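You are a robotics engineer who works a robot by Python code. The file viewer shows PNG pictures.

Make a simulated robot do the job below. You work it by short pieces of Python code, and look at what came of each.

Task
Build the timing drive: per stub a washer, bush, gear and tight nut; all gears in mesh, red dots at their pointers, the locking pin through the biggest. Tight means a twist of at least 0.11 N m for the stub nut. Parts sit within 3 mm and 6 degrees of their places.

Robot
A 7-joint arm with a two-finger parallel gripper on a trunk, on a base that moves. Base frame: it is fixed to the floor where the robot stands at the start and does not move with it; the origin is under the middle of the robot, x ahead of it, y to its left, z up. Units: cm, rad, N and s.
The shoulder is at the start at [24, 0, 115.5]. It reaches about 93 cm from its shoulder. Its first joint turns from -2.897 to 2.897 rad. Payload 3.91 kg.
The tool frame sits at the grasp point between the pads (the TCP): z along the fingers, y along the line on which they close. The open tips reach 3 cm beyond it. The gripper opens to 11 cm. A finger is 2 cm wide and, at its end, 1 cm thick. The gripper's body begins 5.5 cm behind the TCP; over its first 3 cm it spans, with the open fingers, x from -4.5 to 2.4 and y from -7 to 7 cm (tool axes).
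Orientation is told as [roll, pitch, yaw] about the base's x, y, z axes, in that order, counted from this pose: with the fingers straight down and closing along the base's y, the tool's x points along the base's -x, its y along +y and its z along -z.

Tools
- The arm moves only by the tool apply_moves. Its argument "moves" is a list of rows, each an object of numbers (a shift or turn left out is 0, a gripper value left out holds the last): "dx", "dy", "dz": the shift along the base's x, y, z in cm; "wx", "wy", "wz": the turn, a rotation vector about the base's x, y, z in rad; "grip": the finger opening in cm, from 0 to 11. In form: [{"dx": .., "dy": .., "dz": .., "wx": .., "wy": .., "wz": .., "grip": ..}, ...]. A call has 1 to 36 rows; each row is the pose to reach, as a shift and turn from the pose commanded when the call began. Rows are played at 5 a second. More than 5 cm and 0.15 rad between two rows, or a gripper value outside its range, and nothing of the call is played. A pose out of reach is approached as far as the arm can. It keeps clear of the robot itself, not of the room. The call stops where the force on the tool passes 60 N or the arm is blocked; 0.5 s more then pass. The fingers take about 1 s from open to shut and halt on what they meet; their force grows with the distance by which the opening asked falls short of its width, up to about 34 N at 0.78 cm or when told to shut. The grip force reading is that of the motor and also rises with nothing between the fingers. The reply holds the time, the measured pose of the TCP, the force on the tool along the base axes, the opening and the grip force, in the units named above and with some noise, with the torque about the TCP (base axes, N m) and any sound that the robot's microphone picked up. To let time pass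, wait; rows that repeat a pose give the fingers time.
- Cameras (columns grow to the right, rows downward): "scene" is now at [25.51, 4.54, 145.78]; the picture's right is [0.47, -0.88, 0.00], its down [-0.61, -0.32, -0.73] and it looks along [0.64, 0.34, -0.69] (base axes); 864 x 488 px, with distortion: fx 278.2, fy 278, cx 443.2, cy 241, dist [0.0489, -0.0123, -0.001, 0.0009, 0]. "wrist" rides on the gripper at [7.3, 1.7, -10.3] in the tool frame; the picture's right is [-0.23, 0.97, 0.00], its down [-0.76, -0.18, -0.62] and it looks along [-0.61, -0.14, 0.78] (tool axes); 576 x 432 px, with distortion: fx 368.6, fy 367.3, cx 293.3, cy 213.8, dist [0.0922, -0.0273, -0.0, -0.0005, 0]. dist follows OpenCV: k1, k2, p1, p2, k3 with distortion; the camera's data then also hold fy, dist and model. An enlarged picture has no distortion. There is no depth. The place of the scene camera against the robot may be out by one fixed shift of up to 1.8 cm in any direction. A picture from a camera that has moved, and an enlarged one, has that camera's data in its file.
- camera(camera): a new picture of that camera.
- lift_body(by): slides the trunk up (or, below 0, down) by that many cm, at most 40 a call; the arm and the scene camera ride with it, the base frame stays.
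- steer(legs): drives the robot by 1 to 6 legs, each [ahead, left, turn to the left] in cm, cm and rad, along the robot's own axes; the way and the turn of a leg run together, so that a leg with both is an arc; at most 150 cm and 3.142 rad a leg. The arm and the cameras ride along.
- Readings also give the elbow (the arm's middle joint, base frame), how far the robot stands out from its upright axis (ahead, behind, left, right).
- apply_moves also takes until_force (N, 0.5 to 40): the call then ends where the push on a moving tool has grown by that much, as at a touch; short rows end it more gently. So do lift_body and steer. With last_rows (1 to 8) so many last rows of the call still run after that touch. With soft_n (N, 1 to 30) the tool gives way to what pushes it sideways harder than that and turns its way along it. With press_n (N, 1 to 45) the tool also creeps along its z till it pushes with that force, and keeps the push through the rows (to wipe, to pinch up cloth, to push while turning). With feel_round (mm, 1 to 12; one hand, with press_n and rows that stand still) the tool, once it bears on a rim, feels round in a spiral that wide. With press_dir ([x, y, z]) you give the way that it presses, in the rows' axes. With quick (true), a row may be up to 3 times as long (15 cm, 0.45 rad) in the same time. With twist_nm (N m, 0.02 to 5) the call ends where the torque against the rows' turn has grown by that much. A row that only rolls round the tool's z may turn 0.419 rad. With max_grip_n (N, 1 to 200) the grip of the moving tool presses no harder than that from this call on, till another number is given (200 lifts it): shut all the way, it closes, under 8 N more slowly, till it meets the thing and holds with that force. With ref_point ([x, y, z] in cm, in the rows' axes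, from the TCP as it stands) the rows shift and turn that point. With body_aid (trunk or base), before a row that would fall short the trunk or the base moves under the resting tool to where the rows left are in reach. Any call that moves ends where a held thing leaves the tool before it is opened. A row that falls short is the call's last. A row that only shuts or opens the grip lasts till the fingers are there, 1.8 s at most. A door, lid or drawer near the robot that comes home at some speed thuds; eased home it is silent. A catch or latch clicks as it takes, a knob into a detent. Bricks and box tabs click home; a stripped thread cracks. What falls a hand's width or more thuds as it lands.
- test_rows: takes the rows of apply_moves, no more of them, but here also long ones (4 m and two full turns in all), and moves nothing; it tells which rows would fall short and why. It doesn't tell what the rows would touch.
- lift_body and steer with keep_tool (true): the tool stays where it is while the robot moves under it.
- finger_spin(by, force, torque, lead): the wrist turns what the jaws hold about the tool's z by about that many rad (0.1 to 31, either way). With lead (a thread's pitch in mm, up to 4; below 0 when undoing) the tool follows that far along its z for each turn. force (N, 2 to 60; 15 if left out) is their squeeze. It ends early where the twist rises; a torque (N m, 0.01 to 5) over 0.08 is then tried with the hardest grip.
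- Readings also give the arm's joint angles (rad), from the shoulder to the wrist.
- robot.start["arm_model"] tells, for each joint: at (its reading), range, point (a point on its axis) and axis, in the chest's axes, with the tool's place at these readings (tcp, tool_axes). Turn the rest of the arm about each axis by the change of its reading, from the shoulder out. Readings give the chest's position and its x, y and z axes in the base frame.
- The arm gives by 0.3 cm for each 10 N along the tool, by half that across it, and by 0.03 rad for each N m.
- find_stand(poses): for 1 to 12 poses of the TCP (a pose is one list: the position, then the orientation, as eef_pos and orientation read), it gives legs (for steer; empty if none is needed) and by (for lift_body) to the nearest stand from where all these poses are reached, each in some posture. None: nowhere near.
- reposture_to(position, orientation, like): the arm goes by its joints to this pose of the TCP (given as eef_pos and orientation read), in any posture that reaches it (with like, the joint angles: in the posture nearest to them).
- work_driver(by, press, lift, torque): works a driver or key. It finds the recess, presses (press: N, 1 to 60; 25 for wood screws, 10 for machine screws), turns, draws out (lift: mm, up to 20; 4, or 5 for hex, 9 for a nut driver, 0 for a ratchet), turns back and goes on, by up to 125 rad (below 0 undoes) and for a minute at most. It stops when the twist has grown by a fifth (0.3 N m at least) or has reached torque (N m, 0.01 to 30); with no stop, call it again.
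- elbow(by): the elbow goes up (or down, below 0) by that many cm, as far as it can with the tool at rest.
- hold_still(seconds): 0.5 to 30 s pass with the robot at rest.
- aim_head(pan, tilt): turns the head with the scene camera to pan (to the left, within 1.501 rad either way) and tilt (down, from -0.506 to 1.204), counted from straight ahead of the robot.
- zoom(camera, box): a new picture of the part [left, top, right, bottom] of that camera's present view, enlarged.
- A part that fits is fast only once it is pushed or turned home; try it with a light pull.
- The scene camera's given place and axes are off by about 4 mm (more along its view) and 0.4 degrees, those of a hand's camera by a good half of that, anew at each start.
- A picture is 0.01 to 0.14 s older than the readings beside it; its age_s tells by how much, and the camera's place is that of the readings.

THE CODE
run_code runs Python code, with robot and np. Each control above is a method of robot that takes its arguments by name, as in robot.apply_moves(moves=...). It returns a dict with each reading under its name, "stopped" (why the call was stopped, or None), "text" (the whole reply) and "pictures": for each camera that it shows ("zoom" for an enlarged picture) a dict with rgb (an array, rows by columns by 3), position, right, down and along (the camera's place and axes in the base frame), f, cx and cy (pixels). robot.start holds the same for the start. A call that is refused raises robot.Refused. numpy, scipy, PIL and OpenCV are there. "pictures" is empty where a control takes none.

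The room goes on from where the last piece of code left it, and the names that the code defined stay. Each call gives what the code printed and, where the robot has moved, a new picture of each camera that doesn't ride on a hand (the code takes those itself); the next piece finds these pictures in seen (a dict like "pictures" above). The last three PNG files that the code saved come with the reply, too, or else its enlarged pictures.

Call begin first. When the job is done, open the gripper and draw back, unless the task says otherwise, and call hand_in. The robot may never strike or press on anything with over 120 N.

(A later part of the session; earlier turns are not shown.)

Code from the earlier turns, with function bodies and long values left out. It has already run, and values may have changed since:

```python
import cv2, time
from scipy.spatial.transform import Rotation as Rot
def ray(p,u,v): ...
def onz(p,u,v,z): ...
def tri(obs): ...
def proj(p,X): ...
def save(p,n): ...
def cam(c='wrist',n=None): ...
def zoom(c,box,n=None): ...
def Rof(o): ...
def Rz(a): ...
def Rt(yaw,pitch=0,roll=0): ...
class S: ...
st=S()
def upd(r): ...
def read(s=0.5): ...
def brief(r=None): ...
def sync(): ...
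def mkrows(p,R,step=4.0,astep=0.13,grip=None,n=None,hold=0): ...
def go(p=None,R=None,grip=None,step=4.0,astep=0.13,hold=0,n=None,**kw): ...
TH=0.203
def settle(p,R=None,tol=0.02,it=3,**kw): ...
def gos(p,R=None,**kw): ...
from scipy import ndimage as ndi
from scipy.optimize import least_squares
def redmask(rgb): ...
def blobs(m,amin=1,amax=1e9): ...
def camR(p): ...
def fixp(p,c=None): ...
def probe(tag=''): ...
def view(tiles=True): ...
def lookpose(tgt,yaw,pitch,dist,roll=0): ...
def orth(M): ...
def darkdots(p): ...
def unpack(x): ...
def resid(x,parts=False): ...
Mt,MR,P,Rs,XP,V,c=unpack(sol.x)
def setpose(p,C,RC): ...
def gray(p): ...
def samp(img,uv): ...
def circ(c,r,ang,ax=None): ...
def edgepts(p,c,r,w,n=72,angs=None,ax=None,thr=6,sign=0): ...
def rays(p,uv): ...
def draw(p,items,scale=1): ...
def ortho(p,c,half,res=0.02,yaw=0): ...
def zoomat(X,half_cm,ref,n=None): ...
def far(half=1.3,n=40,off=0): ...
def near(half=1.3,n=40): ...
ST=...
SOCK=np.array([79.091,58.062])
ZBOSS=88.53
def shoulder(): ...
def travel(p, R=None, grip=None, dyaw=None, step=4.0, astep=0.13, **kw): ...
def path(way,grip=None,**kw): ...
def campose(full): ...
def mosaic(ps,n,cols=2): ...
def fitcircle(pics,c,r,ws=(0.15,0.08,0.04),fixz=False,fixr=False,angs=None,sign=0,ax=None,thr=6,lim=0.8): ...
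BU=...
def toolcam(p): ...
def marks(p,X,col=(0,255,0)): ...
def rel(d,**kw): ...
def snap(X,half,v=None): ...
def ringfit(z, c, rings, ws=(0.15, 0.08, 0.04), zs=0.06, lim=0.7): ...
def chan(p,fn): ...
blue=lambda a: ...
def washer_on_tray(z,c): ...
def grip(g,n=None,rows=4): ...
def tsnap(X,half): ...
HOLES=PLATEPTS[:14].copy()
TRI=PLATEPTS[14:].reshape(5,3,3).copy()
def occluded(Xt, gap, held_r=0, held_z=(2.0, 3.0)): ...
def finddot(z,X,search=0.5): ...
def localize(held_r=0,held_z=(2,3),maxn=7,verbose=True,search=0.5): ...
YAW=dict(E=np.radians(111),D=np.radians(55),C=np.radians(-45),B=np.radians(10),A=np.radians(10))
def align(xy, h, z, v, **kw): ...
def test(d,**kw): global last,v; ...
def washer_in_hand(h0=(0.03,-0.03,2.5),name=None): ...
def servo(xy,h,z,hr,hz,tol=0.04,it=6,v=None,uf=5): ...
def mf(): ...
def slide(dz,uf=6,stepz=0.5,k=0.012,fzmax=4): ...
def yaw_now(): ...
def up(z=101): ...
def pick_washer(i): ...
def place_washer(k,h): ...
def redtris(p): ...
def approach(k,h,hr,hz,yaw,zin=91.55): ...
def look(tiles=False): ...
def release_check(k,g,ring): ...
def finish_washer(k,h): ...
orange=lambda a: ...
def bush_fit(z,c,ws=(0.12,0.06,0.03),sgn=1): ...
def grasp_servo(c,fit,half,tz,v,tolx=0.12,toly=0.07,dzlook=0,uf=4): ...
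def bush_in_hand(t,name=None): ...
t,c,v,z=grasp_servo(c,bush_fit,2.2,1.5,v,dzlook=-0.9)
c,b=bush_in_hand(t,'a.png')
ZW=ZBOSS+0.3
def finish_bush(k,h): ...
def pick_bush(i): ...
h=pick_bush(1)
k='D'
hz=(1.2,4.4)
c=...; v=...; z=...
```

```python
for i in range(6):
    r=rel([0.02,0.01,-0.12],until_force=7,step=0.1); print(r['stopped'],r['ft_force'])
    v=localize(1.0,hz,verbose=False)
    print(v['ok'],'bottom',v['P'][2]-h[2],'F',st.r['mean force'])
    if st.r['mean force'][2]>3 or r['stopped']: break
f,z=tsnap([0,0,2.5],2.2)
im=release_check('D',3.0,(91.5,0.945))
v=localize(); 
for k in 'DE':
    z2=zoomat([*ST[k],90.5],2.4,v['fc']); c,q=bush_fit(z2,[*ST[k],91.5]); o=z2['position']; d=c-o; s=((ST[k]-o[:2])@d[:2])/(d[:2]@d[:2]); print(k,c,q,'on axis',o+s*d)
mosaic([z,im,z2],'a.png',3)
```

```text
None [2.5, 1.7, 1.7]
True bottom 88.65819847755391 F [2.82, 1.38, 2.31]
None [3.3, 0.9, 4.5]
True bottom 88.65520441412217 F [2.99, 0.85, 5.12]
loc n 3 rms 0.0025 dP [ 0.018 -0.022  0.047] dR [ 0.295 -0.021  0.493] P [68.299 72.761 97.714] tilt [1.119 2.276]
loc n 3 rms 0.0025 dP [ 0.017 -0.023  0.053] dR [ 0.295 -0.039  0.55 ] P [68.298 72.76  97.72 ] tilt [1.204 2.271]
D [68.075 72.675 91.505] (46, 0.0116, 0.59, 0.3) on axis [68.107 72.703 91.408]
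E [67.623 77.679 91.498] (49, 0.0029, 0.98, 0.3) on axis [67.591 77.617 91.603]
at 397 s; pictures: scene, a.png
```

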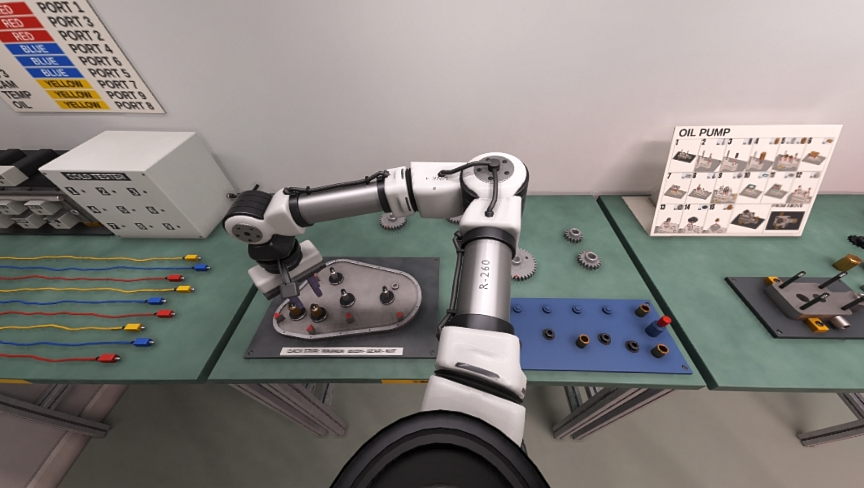

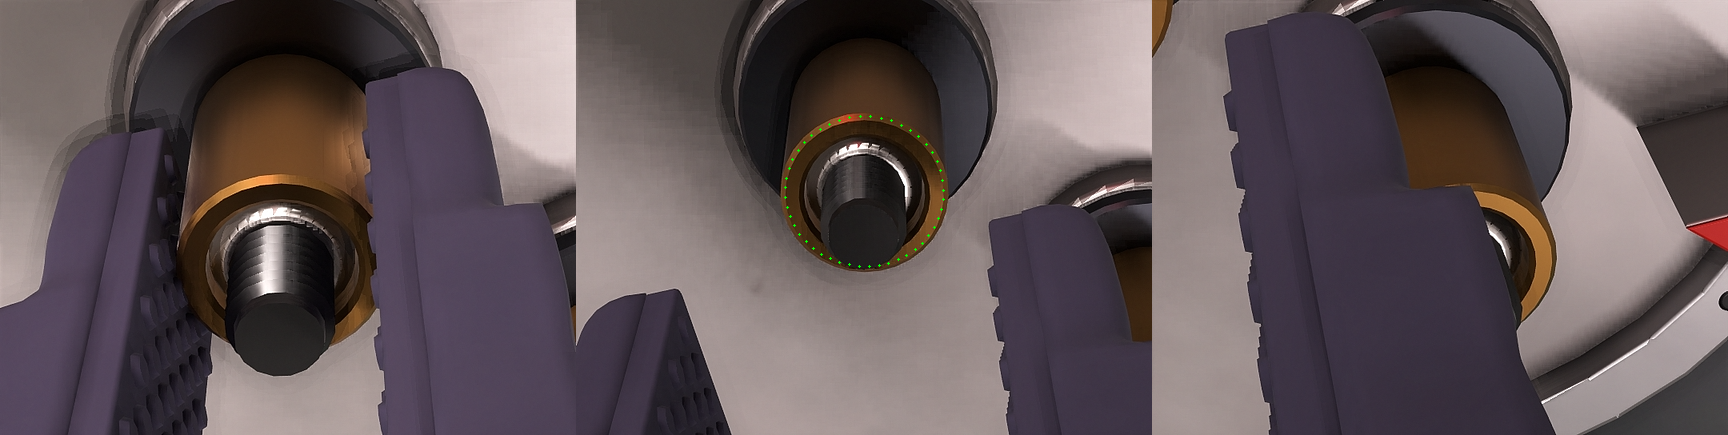

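```python
def seat(maxd=0.7,F0=3.0,step=0.15):
    d=0
    while True:
        F=mf()
        if F[2]>F0 or d>=maxd: print('  seat',F,round(d,2),'z',st.p[2]); return F[2]>F0
        lat=np.clip(F[:2]*0.008,-0.05,0.05)*(np.hypot(*F[:2])>2.0)
        rel([lat[0],lat[1],-step],until_force=7,step=0.1); d+=step
def finish_bush(k,h):
    hz=(1.2,4.4)
    v=servo(ST[k],h,91.6,1.0,hz,tol=0.06,it=3); e=v['P']+v['Rtool']@h-[*ST[k],0]
    r=rel([0,0,-0.9],until_force=8,step=0.2); brief()
    done,F=slide(st.cp[2]-h[2]-ZW,uf=7,stepz=0.6,k=0.01); ok=seat(); zb=st.p[2]-h[2]; print('bottom at',zb,ok); assert ok and abs(zb-ZW+0.15)<0.3
    return release_check(k,3.0,(91.6,0.945))
ims=[]
for i,k in ((2,'C'),(3,'B'),(4,'A')):
    print('---',k); h=pick_bush(i); approach(k,h,1.0,(1.2,4.4),YAW[k],zin=91.6); ims.append(finish_bush(k,h)); mosaic(ims,'m.png',3)
```

```text
--- C
hover [73.947 14.054 89.2  ] (92, 0.0031, 0.75, 0.66)
at [ 0.089 -0.038  1.412] (104, 0.0061, 0.83, 0.62)
t 410.1 p [74.17, 14.14, 90.59] o [-0.002, -0.001, 0.203] F [-0.3, 0.7, -0.2] T [0.02, 0.01, -0.05] gap 1.92 gf 20.2 stop None
bush top [ 0.165 -0.114  1.408] (54, 0.0115, 0.54, 0.42) bottom [ 0.093 -0.06   4.158  1.   ] (38, 0.0034, 0.97)
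loc n 2 rms 0.0004 dP [-0.019  0.046 -0.012] dR [ 0.415 -0.135 -0.855] P [78.121 73.415 97.944] tilt [ 0.331 -2.299]
align d [ 0.275  0.118 -0.796]
loc n 2 rms 0.0004 dP [-0.027 -0.056  0.071] dR [ 0.361 -0.133 -0.89 ] P [78.393 73.458 97.18 ] tilt [ 0.759 -0.773]
localize: too few 1 1
Traceback (most recent call last):
  File "code47", line 17, in <module>
    print('---',k); h=pick_bush(i); approach(k,h,1.0,(1.2,4.4),YAW[k],zin=91.6); ims.append(finish_bush(k,h)); mosaic(ims,'m.png',3)
                                                                                            ~~~~~~~~~~~^^^^^
  File "code47", line 11, in finish_bush
    v=servo(ST[k],h,91.6,1.0,hz,tol=0.06,it=3); e=v['P']+v['Rtool']@h-[*ST[k],0]
  File "code34", line 5, in servo
    if not v['ok']: raise RuntimeError('no localisation')
                    ^^^^^^^^^^^^^^^^^^^^^^^^^^^^^^^^^^^^^
RuntimeError: no localisation
at 423 s; pictures: scene, 1014_zoom.png, 1015_zoom.png, 1020_zoom.png
```

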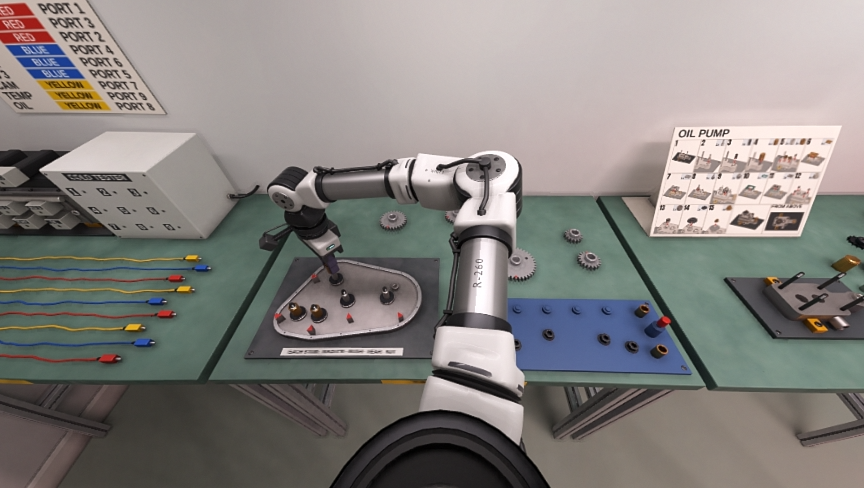

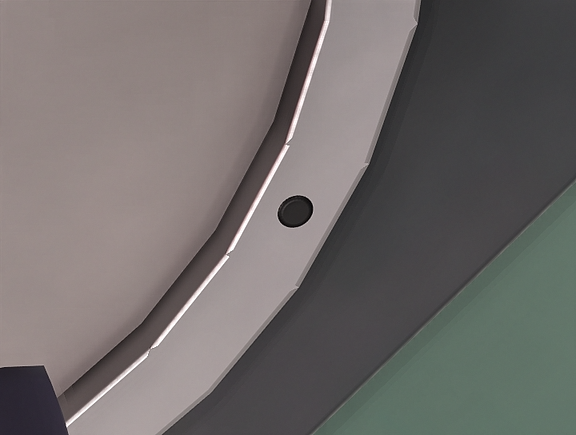

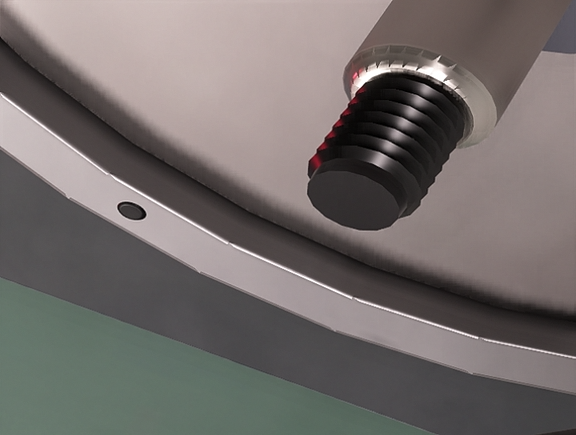

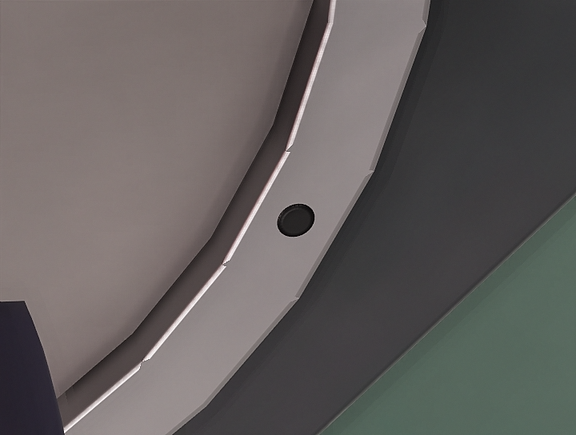

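```python
EXTRA=[]   # further landmarks may be added
def localize(held_r=0,held_z=(2,3),maxn=7,verbose=True,search=0.5,sp=0.07,blockers=None):
    v=look(); f=v['fc']; gap=st.r['finger_gap']; obs=[]; cand=[]
    for X in list(TRI)+[h[None] for h in HOLES]:
        if min((X-f['position'])@f['along'])<3: continue
        uv=proj(f,X)
        if uv[:,0].min()<10 or uv[:,0].max()>566 or uv[:,1].min()<6 or uv[:,1].max()>420: continue
        if any(occluded(v['Rtool'].T@(x-v['P']),gap-0.0,held_r,held_z) for x in X): continue
        cand.append((np.linalg.norm(X.mean(0)-v['P'])-(4 if len(X)==3 else 0),X))
    cand.sort(key=lambda a:a[0]); nf=0
    for _,X in cand:
        if nf>=maxn: break
        z=zoomat(X.mean(0),1.8,f)
        if len(X)==1:
            u=finddot(z,X[0],search)
            if u is not None: obs.append((X[0],(u[0]-z['cx'])/z['f'],(u[1]-z['cy'])/z['f'])); nf+=1
        else:
            try: us=redtris(z)
            except Exception: us=[]
            for k in range(0,len(us),3):
                Q=np.array([onz(z,*u,X[0,2]) for u in us[k:k+3]]); Q0=Q-Q.mean(0)+X.mean(0)
                if not np.linalg.norm(Q.mean(0)-X.mean(0))<search+0.2: continue
                D=np.linalg.norm(Q0[:,None]-X[None],axis=2)
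                if not D.min(1).max()<0.07: continue
                for u,j in zip(us[k:k+3],D.argmin(1)): obs.append((X[j],(u[0]-z['cx'])/z['f'],(u[1]-z['cy'])/z['f']))
                nf+=1
    v['nf']=nf
    if nf<1: print('localize: none',len(cand)); v['ok']=False; return v
    XX=np.array([o[0] for o in obs]); UU=np.array([o[1:] for o in obs])
    def res(x,only=False):
        Rr=Rot.from_rotvec(x[3:]).as_matrix()@v['Rtool']; C=v['P']+x[:3]+Rr@Mt; d=(XX-C)@(Rr@MR)
        e=(d[:,:2]/d[:,2:]-UU)*d[:,2:]
        if only: return e
        return np.concatenate([e.ravel()/0.006,x[:3]/sp,x[3:]/0.0015])
    s=least_squares(res,np.zeros(6),loss='soft_l1',x_scale='jac'); e=res(s.x,True)
    v['dP']=s.x[:3]; v['P']=v['P']+s.x[:3]; v['Rtool']=Rot.from_rotvec(s.x[3:]).as_matrix()@v['Rtool']
    v['fc']=setpose(v['full'],v['P']+v['Rtool']@Mt,v['Rtool']@MR); v['ok']=True
    st.cp=v['P'].copy(); st.cR=v['Rtool'].copy()
    if verbose: print('loc n',nf,'rms',round(float(np.sqrt((e**2).mean())),4),'dP',s.x[:3],'dR',s.x[3:]*1000,'P',v['P'],'tilt',v['Rtool'][:2,2]*1000)
    return v
h=np.array([0.093,-0.06,4.208])
ims=[finish_bush('C',h)]
for i,k in ((3,'B'),(4,'A')):
    print('---',k); h=pick_bush(i); approach(k,h,1.0,(1.2,4.4),YAW[k],zin=91.6); ims.append(finish_bush(k,h)); mosaic(ims,'m.png',3)
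```

```text
servo e [-0.104 -0.031  0.056]
  servo e [-0.055  0.03   0.128]
  servo e [ 0.037  0.051 -0.074]
t 427.2 p [78.33, 73.46, 95.22] o [-0.001, -0.004, -0.53] F [1.0, -1.7, 3.4] T [-0.09, 0.01, -0.02] gap 1.92 gf 19.7 stop None
  slide F [ 1.01 -1.25  3.28] done 0.6 
  slide F [ 3.18 -0.94  0.76] done 1.2 
  slide F [ 0.64 -2.76  0.64] done 1.8 
  slide F [ 0.74 -3.17  1.  ] done 1.94 
  seat [ 0.97 -3.97  4.63] 0.3 z 92.83
bottom at 88.622 True
loc n 2 rms 0.0005 dP [ 0.053 -0.028 -0.024] dR [ 0.651 -0.485 -0.183] P [78.515 73.375 97.648] tilt [-0.675 -1.856]
--- B
hover [75.248 -0.969 89.206] (76, 0.0113, 0.67, 0.65)
at [ 0.12  -0.08   1.571] (77, 0.0124, 0.62, 0.64)
at [ 0.077 -0.102  1.377] (104, 0.0052, 1.0, 0.67)
at [0.021 0.083 1.479] (79, 0.0094, 0.67, 0.67)
at [-0.201 -0.123  1.524] (115, 0.0077, 0.87, 0.68)
t 458.8 p [75.12, -0.93, 90.72] o [0.002, -0.001, 0.203] F [0.1, 0.1, 0.2] T [0.0, -0.01, 0.01] gap 1.89 gf 20.0 stop None
bush top [-0.121 -0.096  1.524] (53, 0.0101, 0.7, 0.27) bottom [-0.21  -0.064  4.274  1.   ] (36, 0.0028, 0.97)
loc n 4 rms 0.0042 dP [-0.012  0.039  0.016] dR [-0.226 -0.3    0.537] P [72.832 68.188 98.251] tilt [ 0.71  -2.003]
align d [-0.073 -0.147 -0.987]
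loc n 2 rms 0.0003 dP [-0.103  0.002  0.032] dR [-0.178  0.134  0.069] P [72.915 67.907 97.145] tilt [ 1.041 -3.169]
  servo e [0.01  0.106 0.006]
  servo e [0.007 0.108 0.   ]
  servo e [-0.069 -0.02   0.022]
t 475.6 p [72.84, 68.02, 95.06] o [-0.002, -0.002, 0.177] F [0.7, 0.7, 0.7] T [-0.04, -0.02, 0.04] gap 1.89 gf 20.1 stop None
  slide F [ 0.14 -0.5  -0.56] done 0.6 
  slide F [3.04 0.35 0.3 ] done 1.2 
  slide F [ 0.27 -0.02 -0.54] done 1.8 
  slide F [ 0.25 -2.35  0.23] done 1.85 
  seat [ 0.16 -0.54  4.89] 0.45 z 93.01
bottom at 88.68568187115605 True
loc n 4 rms 0.0046 dP [-0.032  0.053  0.015] dR [1.69  0.316 0.645] P [72.914 67.957 97.835] tilt [ 1.319 -2.716]
--- A
hover [84.669 -0.235 89.208] (84, 0.0036, 0.8, 0.63)
at [-0.097  0.011  1.354] (110, 0.0044, 1.0, 0.66)
at [-0.036  0.007  1.623] (105, 0.0058, 0.75, 0.65)
at [-0.085 -0.102  1.578] (104, 0.0092, 0.67, 0.64)
at [-0.073 -0.1    1.567] (108, 0.0096, 0.67, 0.64)
t 507.6 p [84.74, -0.27, 90.74] o [0.003, 0.0, 0.205] F [-0.6, 0.0, 0.2] T [-0.01, 0.03, -0.01] gap 1.9 gf 19.2 stop None
bush top [ 0.102 -0.11   1.563] (58, 0.0141, 0.53, 0.42) bottom [ 0.029 -0.064  4.313  1.   ] (38, 0.0032, 0.95)
loc n 3 rms 0.0017 dP [-0.044 -0.025  0.02 ] dR [-0.47   0.465  0.138] P [75.586 58.759 97.911] tilt [-6.747 -1.122]
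align d [ 0.059  0.244 -0.608]
loc n 2 rms 0.0003 dP [-0.037  0.011 -0.117] dR [-0.146  0.32   0.129] P [75.599 59.177 97.269] tilt [-6.318 -1.39 ]
  servo e [-0.131 -0.023 -0.086]
  servo e [-0.035 -0.009 -0.073]
t 523.1 p [75.73, 59.01, 95.39] o [0.0, 0.006, 0.176] F [0.9, 1.0, 1.1] T [0.01, -0.03, 0.01] gap 1.9 gf 18.9 stop None
  slide F [ 0.58  0.   -0.4 ] done 0.6 
  slide F [ 2.88 -0.2   0.52] done 1.2 
  slide F [ 2.95 -1.95  0.16] done 1.8 
  slide F [ 3.68 -2.56  1.19] done 1.94 
  seat [-0.19  0.2   5.39] 0.45 z 92.85
bottom at 88.48695446302548 True
loc n 3 rms 0.0013 dP [-0.005 -0.013  0.   ] dR [-0.542  0.108 -0.188] P [75.731 59.036 97.629] tilt [-4.157 -2.892]
at 538 s; pictures: scene, m.png
```

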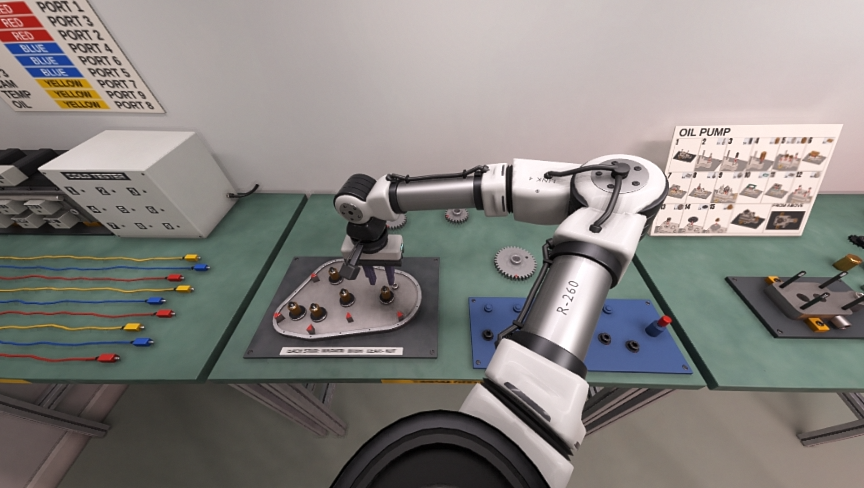

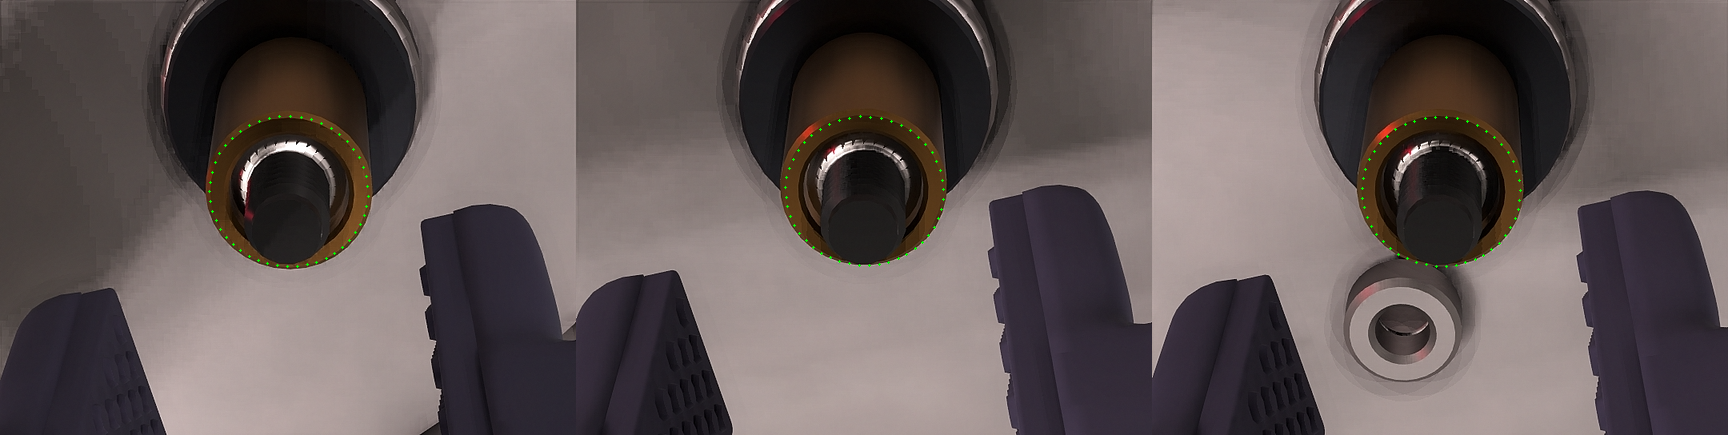

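```python
up(103)
gv={}
G0=dict(m1=(105,67.5),m2=(112,48),big=(95,29),s1=(110,12),s2=(100.5,9))
for k,xy in G0.items():
    tgt=np.array([*xy,87.3]); s=shoulder(); yaw=np.arctan2(xy[1]-s[1],xy[0]-s[0])
    p,R=lookpose(tgt,yaw,0.0,30); r=travel(p,R,grip=9); v=look(); z=zoomat(tgt,6.5 if k=='big' else 5,v['fc']); gv[k]=(v,z); print(k,p,st.r['joint angles'])
mosaic([gv[k][1] for k in gv],'m.png',3)
```

```text
m1 [ 99.397  66.327 103.93 ] [0.269, 1.773, -1.672, 1.023, 1.798, -1.592, 0.517]
m2 [106.295  48.475 103.93 ] [0.504, 1.754, -1.672, 0.932, 1.775, -1.6, 0.483]
big [ 89.693  31.147 103.93 ] [1.251, 1.848, -1.599, 1.792, 1.834, -1.482, 0.887]
s1 [105.202  15.123 103.93 ] [0.923, 1.733, -1.679, 0.777, 1.765, -1.613, 0.403]
s2 [ 96.013  12.556 103.93 ] [1.281, 1.803, -1.658, 1.293, 1.824, -1.548, 0.648]
at 549 s; pictures: scene, m.png
```

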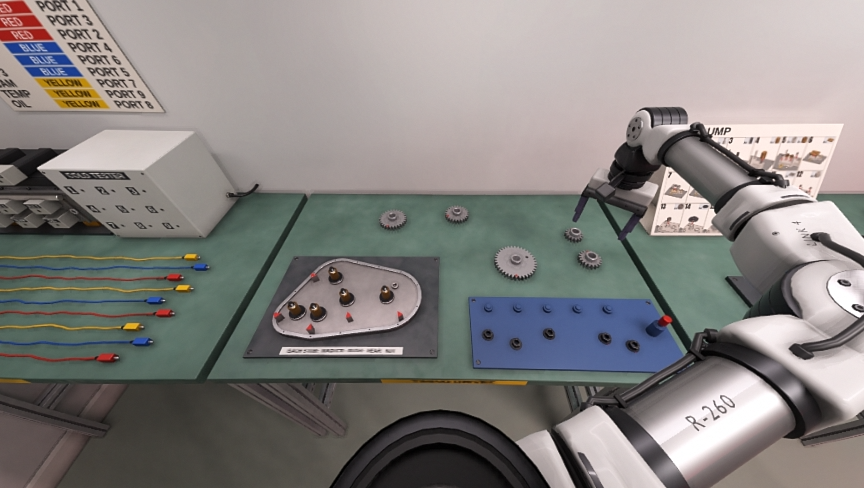

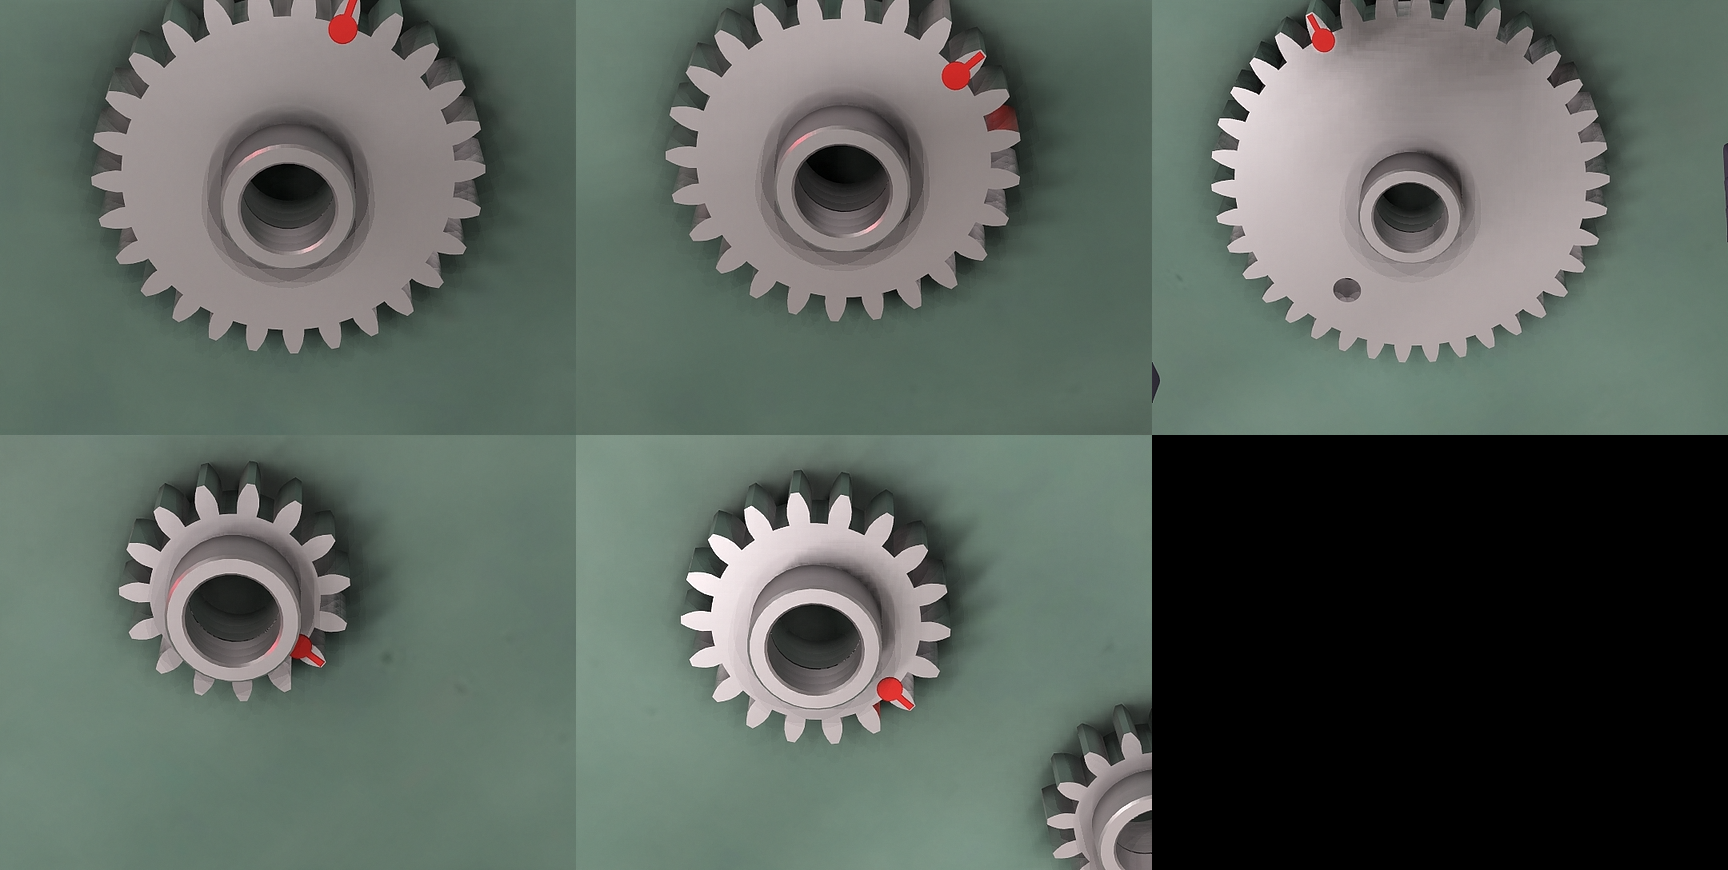

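```python
def reddot(z):
    m=redmask(z['rgb']); bs=blobs(m,60)
    if not bs: return None
    b=max(bs,key=lambda b:b['a']); D=ndi.distance_transform_edt(np.pad(b['m'],1))[1:-1,1:-1]; w=np.clip(D-0.8*D.max(),0,None); yy,xx=np.mgrid[:D.shape[0],:D.shape[1]]
    return (w*xx).sum()/w.sum()+b['s'][1].start,(w*yy).sum()/w.sum()+b['s'][0].start
gm={}
for k,xy,hs in (('s2',(100.2,9),4),('big',(94,29),6.8)):
    gm[k]=[gv[k][1]]
    for yaw in (1.4,-1.4) if k=='s2' else (-1.4,1.4):
        tgt=np.array([*xy,87.3]); p,R=lookpose(tgt,yaw,-0.1,27); r=travel(p,R); v=look(); z=zoomat(tgt,hs,v['fc']); gm[k].append(z)
    print(k,tri([(z,*reddot(z)) for z in gm[k]]))
mosaic(gm['s2']+gm['big'],'m.png',3)
```

```text
s2 (array([101.548,   8.88 ,  87.317]), [0.066, 0.091, 0.032])
big (array([89.278, 28.062, 87.371]), [0.024, 0.031, 0.054])
at 566 s; pictures: scene, m.png
```

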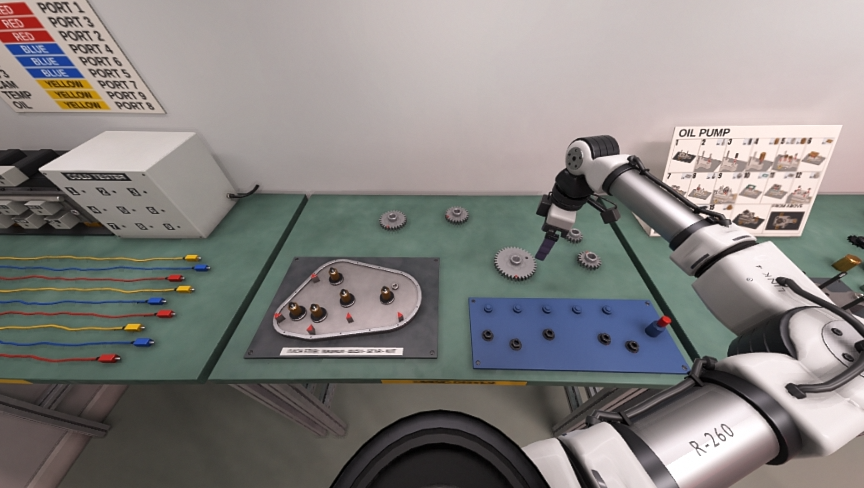

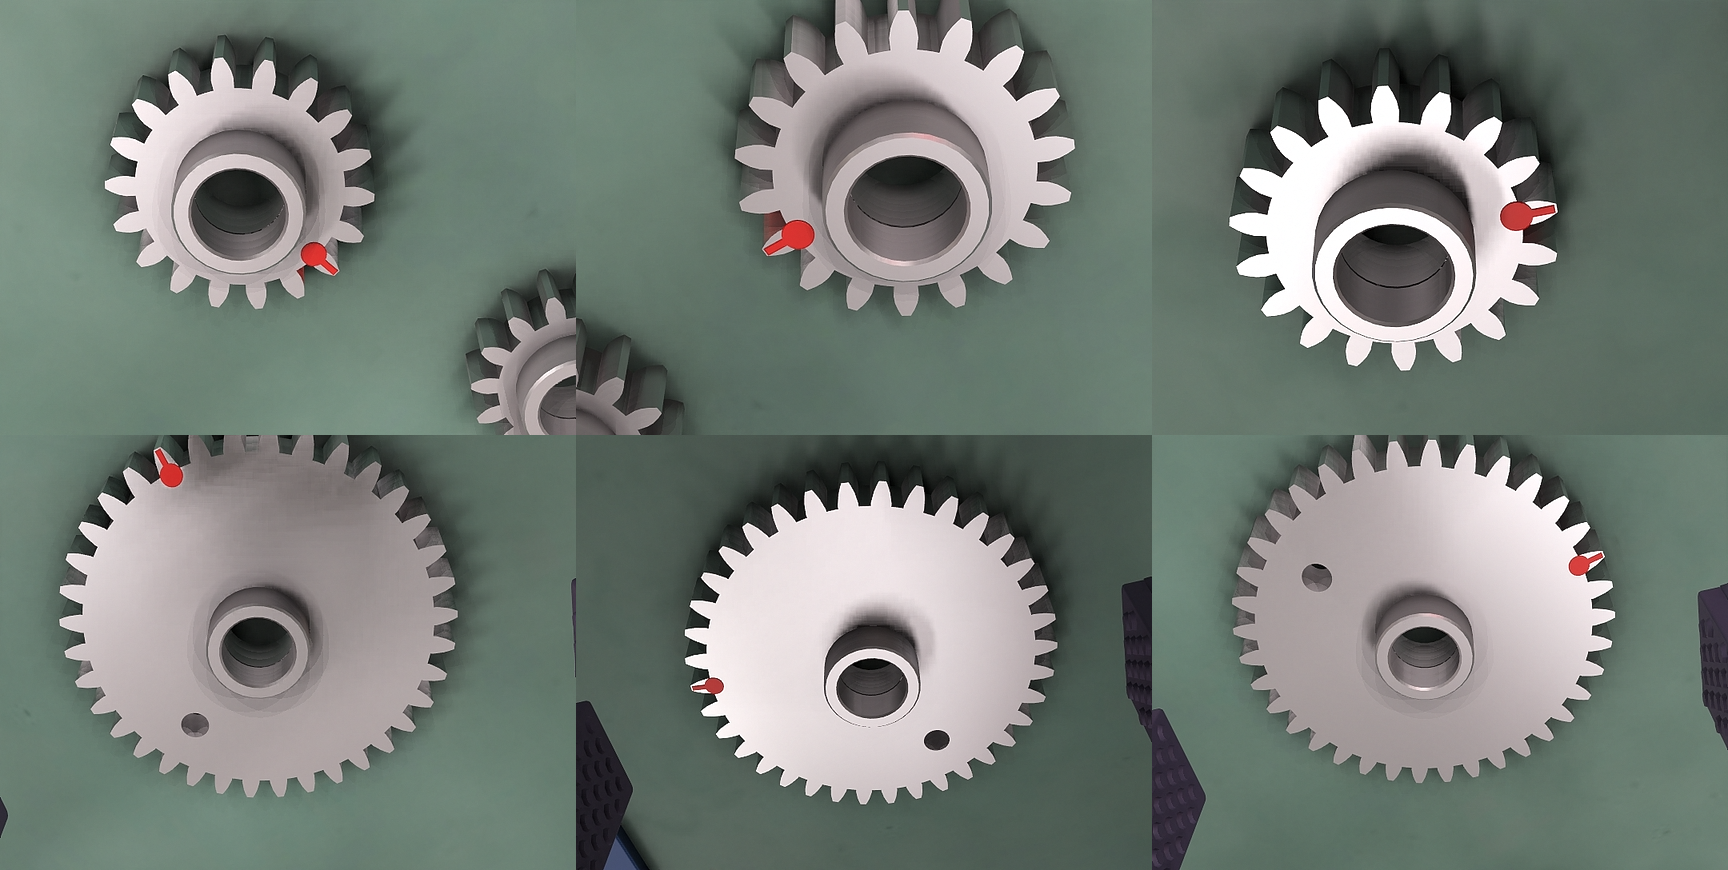

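```python
def inv(a): return np.tan(a)-a
def gear_outline(N,back=0.0,dtip=0.0,droot=0.0):
    Rp=N*0.15; Rb=Rp*np.cos(np.radians(20)); pts=[];nrm=[];typ=[]
    def half(r): return (0.3*np.pi/2-back)/(2*Rp)+inv(np.radians(20))-inv(np.arccos(min(1,Rb/r)))
    for k in range(N):
        a0=2*np.pi*k/N
        for s in (1,-1):
            for r in (Rp-0.1,Rp,Rp+0.1,Rp+0.18):
                a=a0+s*half(r); p=r*np.array([np.cos(a),np.sin(a)]); a2=a0+s*half(r+0.01); t=(r+0.01)*np.array([np.cos(a2),np.sin(a2)])-p; t/=np.linalg.norm(t)
                pts.append(p); nrm.append(s*np.array([-t[1],t[0]])); typ.append(0)
        u=np.array([np.cos(a0),np.sin(a0)]); pts.append((Rp+0.3+dtip)*u); nrm.append(u); typ.append(1)
        for da in (-0.08,0.08):
            a=a0+np.pi/N+da/Rp; u=np.array([np.cos(a),np.sin(a)]); pts.append((Rp-0.375+droot)*u); nrm.append(u); typ.append(2)
    return np.array(pts),np.array(nrm),np.array(typ)
def model_edges(z,X,Nn,w,sign=0,thr=5):
    s=np.arange(-w-0.02,w+0.0201,0.004); Q=X[:,None]+s[None,:,None]*Nn[:,None]
    uv=proj(z,Q.reshape(-1,3)).reshape(len(X),len(s),2); H,Wd=z['rgb'].shape[:2]
    ok=(uv[...,0].min(1)>1)&(uv[...,0].max(1)<Wd-2)&(uv[...,1].min(1)>1)&(uv[...,1].max(1)<H-2)
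    I=samp(gray(z),uv); D=I[:,10:]-I[:,:-10]; G=np.linalg.norm(D,axis=2)/1.732; ss=s[5:-5]
    if sign: G=G*(np.sign(D.sum(2))==sign)
    j=np.argmax(G*(1-0.3*(ss/w)**2),1); gm_=G[np.arange(len(X)),j]; ok&=(gm_>thr)&(j>0)&(j<len(ss)-1)
    Wt=np.clip(G-0.7*gm_[:,None],0,None)*(abs(np.arange(len(ss))[None]-j[:,None])<8); so=(Wt*ss).sum(1)/(Wt.sum(1)+1e-9)
    return X+so[:,None]*Nn,ok
GP=dict(back=0.0,dtip=0.0,droot=0.0)
def gear_fit(zs,N,c,phi,ws=(0.2,0.1,0.05,0.04),zs_=0.06,shape=False,mask=None,sign=-1,fixxy=False):
    zs=zs if isinstance(zs,list) else [zs]
    p2,n2,typ=gear_outline(N,**GP); x=np.array([*c,phi,0,0,0],float); x0=x.copy()
    def place(x):
        R2=Rz(x[3])[:2,:2]; n=n2@R2.T; p=p2@R2.T+x[:2]+n*x[4:7][typ][:,None]
        return np.c_[p,np.full(len(p),x[2])],np.c_[n,np.zeros(len(n))]
    for w in ws:
        X,Nn=place(x); O=[];D=[];II=[]
        for z in zs:
            E,ok=model_edges(z,X,Nn,w,sign)
            if mask is not None: ok&=mask(X)
            II+=list(np.nonzero(ok)[0]); D.append(E[ok]-z['position']); O.append(np.tile(z['position'],(ok.sum(),1)))
        O=np.vstack(O);D=np.vstack(D);II=np.array(II)
        def f(y):
            X,Nn=place(y); Q=O+D*((y[2]-O[:,2])/D[:,2])[:,None]; return ((Q-X[II])*Nn[II]).sum(1)
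        def g(y):
            e=f(y); s=w/4; e=np.sign(e)*s*np.sqrt(np.log1p((e/s)**2))
            return np.concatenate([e/0.003/np.sqrt(len(e)),[(y[2]-x0[2])/zs_],y[4:7]/(1.0 if shape else 1e-4),(y[:2]-x0[:2])/(0.003 if fixxy else 10)])
        x=least_squares(g,x,x_scale=[1,1,1,.3,1,1,1]).x
    e=f(x); return x,(len(e),round(float(np.median(abs(e))),4),round(float(np.mean(abs(e)<0.025)),2))
def draw_gear(z,N,x,im=None):
    p2,n2,typ=gear_outline(N,**GP); p=p2@Rz(x[3])[:2,:2].T+x[:2]; im=z['rgb'].copy() if im is None else im
    for u in proj(z,np.c_[p,np.full(len(p),x[2])]): cv2.circle(im,(int(round(u[0])),int(round(u[1]))),1,(0,255,0),-1)
    return im
grey=lambda a: np.clip(128+6*(a[...,0]-a[...,1]),0,200)*0.5+a[...,0]*0.5
def gear_coarse(z,N,c):
    o=ortho(z,c,N*0.15+2.5,0.04).astype(np.float32); m=((o[...,0]>o[...,1]-3)&(o[...,0]>70)).astype(np.float32); n=m.shape[0]
    R=(N*0.15-0.375)/0.04; k=int(R+22); yy,xx=np.mgrid[-k:k+1,-k:k+1]; r=np.hypot(xx,yy)
    T=((r<R)&(r>R-8))*1.0-((r>R+17)&(r<R+22))*1.0
    s=cv2.filter2D(m,-1,T.astype(np.float32),borderType=cv2.BORDER_CONSTANT); i,j=np.unravel_index(np.argmax(s),s.shape)
    c=np.array(c,float)-0.04*np.array([i-(n-1)/2,j-(n-1)/2,0]); d=onz(z,*reddot(z),c[2]+0.02)-c
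    return c,np.arctan2(d[1],d[0]),np.hypot(*d[:2])
GN=dict(m1=27,m2=24,big=36,s1=15,s2=18); GE={}; ims=[]
for k,N in GN.items():
    z=gm[k][1] if k in gm else gv[k][1]
    if k=='m1': 
        c=onz(z,289,175,87.3); d=onz(z,343,28,87.3)-c; phi=np.arctan2(d[1],d[0]); rd=np.hypot(*d[:2])
    else: c,phi,rd=gear_coarse(z,N,[*G0[k],87.3])
    x,q=gear_fit(chan(z,grey),N,c,phi,shape=True,zs_=0.003); GE[k]=x; print(k,c,round(phi,3),round(rd,3),x,q); ims.append(draw_gear(z,N,x))
mosaic(ims,'m.png',3)
for k in gm:
    c=np.array([GE[k][0],GE[k][1],88.6])
    print(k,'hub far',fitcircle(gm[k],c,1.35,ws=(0.25,0.12,0.06,0.04),angs=near(1.2),sign=-1),'bore',fitcircle(gm[k],c,1.05,ws=(0.25,0.12,0.06,0.04),sign=1))
```

```text
m1 [104.054  67.331  87.3  ] 3.011 3.382 [104.294  67.351  87.3     3.027  -0.019  -0.006   0.007] (278, 0.0019, 1.0)
m2 [110.84  47.68  87.3 ] 2.2 3.141 [110.829  47.661  87.3     2.193  -0.021  -0.012   0.002] (248, 0.0017, 1.0)
big [94.18 28.38 87.3 ] -3.071 4.958 [94.191 28.382 87.3   -3.072 -0.016 -0.     0.013] (396, 0.0027, 1.0)
s1 [108.32  11.72  87.3 ] 0.328 1.901 [108.313  11.73   87.3     0.302  -0.023  -0.018  -0.001] (157, 0.0015, 0.98)
s2 [99.22  8.52 87.3 ] 0.155 2.259 [99.22   8.54  87.3    0.146 -0.021 -0.011  0.004] (198, 0.0014, 1.0)
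s2 hub far (array([99.372,  8.54 , 88.421,  1.356]), (95, 0.009, 0.74)) bore (array([99.342,  8.548, 88.468,  1.075]), (176, 0.0109, 0.56))
big hub far (array([94.197, 28.401, 88.521,  1.384]), (120, 0.0041, 0.74)) bore (array([94.196, 28.407, 88.546,  1.07 ]), (215, 0.006, 0.7))
at 566 s; pictures: m.png
```

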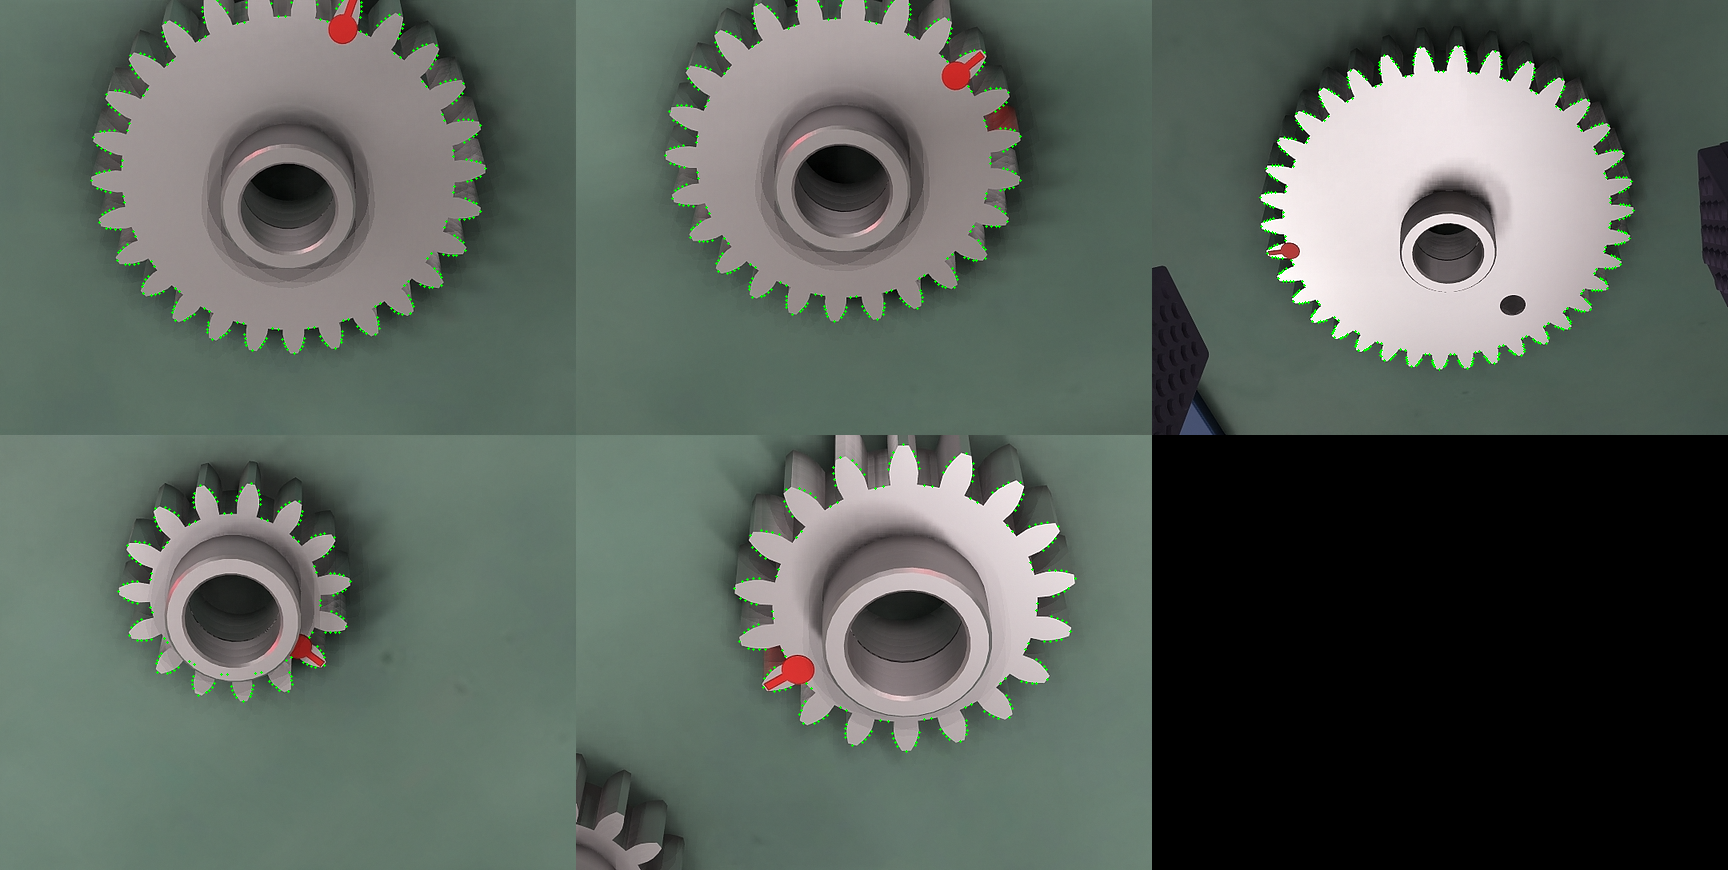

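```python
GP.update(back=0.04,dtip=-0.008,droot=0.004)
PHI=dict(A=np.radians(-133.92),B=np.radians(-147.25),C=np.radians(106.08),D=np.radians(-168.92),E=np.radians(126.08))
NT=dict(A=36,B=27,C=24,D=18,E=15); GK=dict(A='big',B='m1',C='m2',D='s2',E='s1')
def wrap(a): return (a+np.pi)%(2*np.pi)-np.pi
z=gm['big'][1]; x=GE['big']
hc,q=fitcircle([z],onz(z,936-576,740-435,87.3),0.4,ws=(0.1,0.05,0.03),fixz=True,sign=1); d=hc[:2]-x[:2]; print('hole',hc,q,np.hypot(*d),np.degrees(wrap(np.arctan2(d[1],d[0])-x[3])))
d=SOCK-ST['A']; print('socket',np.hypot(*d),np.degrees(np.arctan2(d[1],d[0])-PHI['A']))
# gear bottom height from the foot of the near teeth
zz=gm['s2'][2]; xs,q=gear_fit(chan(zz,grey),18,GE['s2'][:3],GE['s2'][3],zs_=0.003)
im=draw_gear(zz,18,xs); xb=xs.copy(); xb[2]=86.0; im=draw_gear(zz,18,xb,im); 
im2=draw(zz,[([xs[0],xs[1],88.55],1.4),([xs[0],xs[1],88.55],1.08),([xs[0],xs[1],87.3],1.45)])
mosaic([im,im2],'m.png')
travel([84,36,104],Rt(0.0),grip=4.2)
r=upd(robot.steer(legs=[[6,0,0]])); sync(); print(r['text'])
```

```text
hole [96.21  25.392 87.3    0.424] (72, 0.0018, 1.0) 3.6070744446447893 120.02612930853691
socket 3.5992322792506695 119.96483541122679
time_s: 569.5
eef_pos: [89.83, 37.19, 103.87]
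orientation: [0.002, 0.003, -0.002]
ft_force: [-0.4, -0.5, 0.5]
ft_torque: [0.0, -0.01, 0.01]
finger_gap: 4.18
gripper_force: 0.1
joint angles: [1.274, 1.89, -1.557, 2.007, 1.871, -1.449, 0.92]
elbow: [65.44, 10.36, 128.11]
trunk travel left (down, up): [-67.9, 0.4]
robot x, y, heading: [22.4, 33.94, 0.203]
stands out: [71.8, 34.0, 34.0, 39.3]
chest position: [36.12, 36.89, 116.37]
chest axes: [[0.9798, 0.2, -0.0007], [-0.2, 0.9798, 0.0], [0.0007, 0.0001, 1.0]]
head pan, tilt: [0.002, 0.801]
at 570 s; pictures: scene, m.png
```

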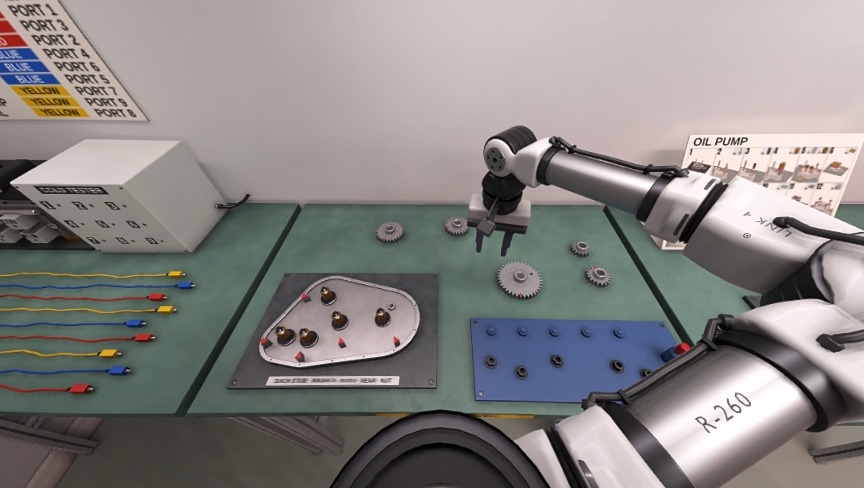

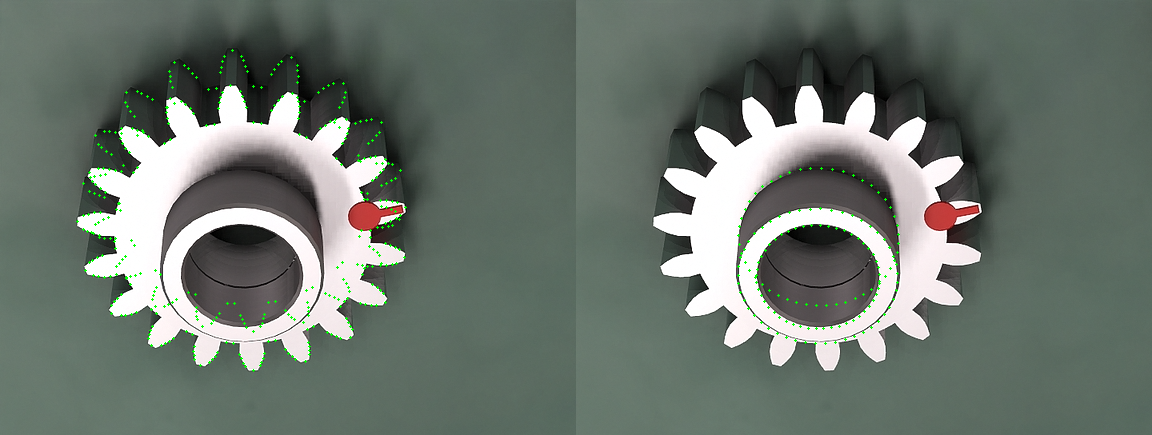

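```python
def vis_tool(Xt,gap,hub=None):
    s=np.linspace(0.3,1,100)[None,:,None]; Q=Mt+s*(Xt[:,None]-Mt)
    ay=abs(Q[...,1]); th=np.where(Q[...,2]>1.3,1.25,2.4)
    occ=(abs(Q[...,0])<1.3)&(ay>gap/2-0.2)&(ay<gap/2+th)&(Q[...,2]<3.1)
    occ|=(Q[...,0]<2.6)&(Q[...,2]<-5.3)
    if hub is not None: occ|=(np.hypot(Q[...,0]-hub[0],Q[...,1]-hub[1])<1.6)&(Q[...,2]>hub[2]-1.3)
    return ~occ.any(1)
def gear_look(N,c,phi,v=None,ws=(0.2,0.1,0.05,0.04),fn=grey,sign=-1,zs_=0.06,fixxy=False):
    v=v or look(); c=np.array(c,float); z=zoomat(c,N*0.15+0.9,v['fc']); gap=st.r['finger_gap']
    hub=v['Rtool'].T@(c-v['P'])
    x,q=gear_fit(chan(z,fn) if fn else z,N,c,phi,ws=ws,mask=lambda X: vis_tool((X-v['P'])@v['Rtool'],gap,hub),sign=sign,zs_=zs_,fixxy=fixxy)
    return x,q,v,z
def gear_in_hand(N,t,phit,fn=grey,sign=-1,ws=(0.15,0.08,0.04),zs_=0.06):
    f,z=tsnap(t,N*0.15+0.9); gap=st.r['finger_gap']
    x,q=gear_fit(chan(z,fn) if fn else z,N,t,phit,ws=ws,mask=lambda X: vis_tool(X,gap,t),sign=sign,zs_=zs_)
    return x,q,z
def tool_angle(Rtool,phi):
    u=Rtool.T@np.array([np.cos(phi),np.sin(phi),0]); return np.arctan2(u[1],u[0])
def world_angle(Rtool,phit):
    u=Rtool@np.array([np.cos(phit),np.sin(phit),0]); return np.arctan2(u[1],u[0])
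ZF0=87.33
def pick_gear(k,yaw,dyaw=None):
    N=NT[k]; x=GE[GK[k]].copy(); x[2]=ZF0; up(102)
    r=travel([x[0],x[1],102],Rt(yaw),grip=4.2,dyaw=dyaw); assert not r['stopped']
    r=go([x[0],x[1],ZF0+5.6],until_force=5); assert not r['stopped']
    v=look(); z=zoomat(x[:3],N*0.15+1.5,v['fc'])
    x,q,v,z=gear_look(N,x[:3],x[3],v,ws=(0.25,0.2,0.1,0.05,0.04)); print('hover',x,q,st.r['joint angles']); save(draw_gear(z,N,x),'h.png'); assert q[2]>0.85
    r=rel([x[0]-v['P'][0],x[1]-v['P'][1],0]); r=rel([0,0,x[2]+3.3-v['P'][2]],until_force=4,step=1); assert not r['stopped']
    for it in range(4):
        x,q,v,z=gear_look(N,[x[0],x[1],ZF0],x[3]); t=v['Rtool'].T@(x[:3]-v['P']); print('at',t,q); assert q[2]>0.85
        if (abs(t[0])<0.1 and abs(t[1]+0.04)<0.08 and abs(t[2]-3.2)<0.1) or it==3: break
        e=v['Rtool']@(t-[0,-0.04,3.2]); r=rel(e*0.7,until_force=4); assert not r['stopped']
    phit=tool_angle(v['Rtool'],x[3])
    grip(0,200,rows=6); brief(); assert 2.6<st.r['finger_gap']<3.0
    rel([0,0,1.0],step=0.4); rel([0,0,4],step=2); print('F',mf())
    y,q,z=gear_in_hand(N,[t[0],-0.04,t[2]],phit); print('in hand',y,q,'was',phit)
    save(draw_gear(z,N,y),'a.png'); assert q[2]>0.85
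    return y
gy=pick_gear('A',np.radians(-2))
```

```text
hover [94.193 28.488 87.288 -3.074 -0.    -0.    -0.   ] (216, 0.0024, 1.0) [1.318, 1.724, -1.758, 1.831, 1.672, -1.354, 0.721]
at [ 0.009 -0.259  3.265] (227, 0.0021, 1.0)
at [-0.072 -0.137  3.168] (227, 0.003, 1.0)
at [ 0.059 -0.065  3.161] (224, 0.0027, 1.0)
t 581.5 p [94.29, 28.38, 90.41] o [-0.002, 0.002, -0.033] F [-0.2, -0.9, -0.2] T [-0.02, -0.02, -0.03] gap 2.88 gf 33.8 stop None
F [ 0.12  0.32 -9.9 ]
in hand [ 0.055 -0.022  3.164 -0.1   -0.    -0.     0.   ] (225, 0.0028, 1.0) was -0.10022226476855291
at 584 s; pictures: scene, h.png, a.png
```

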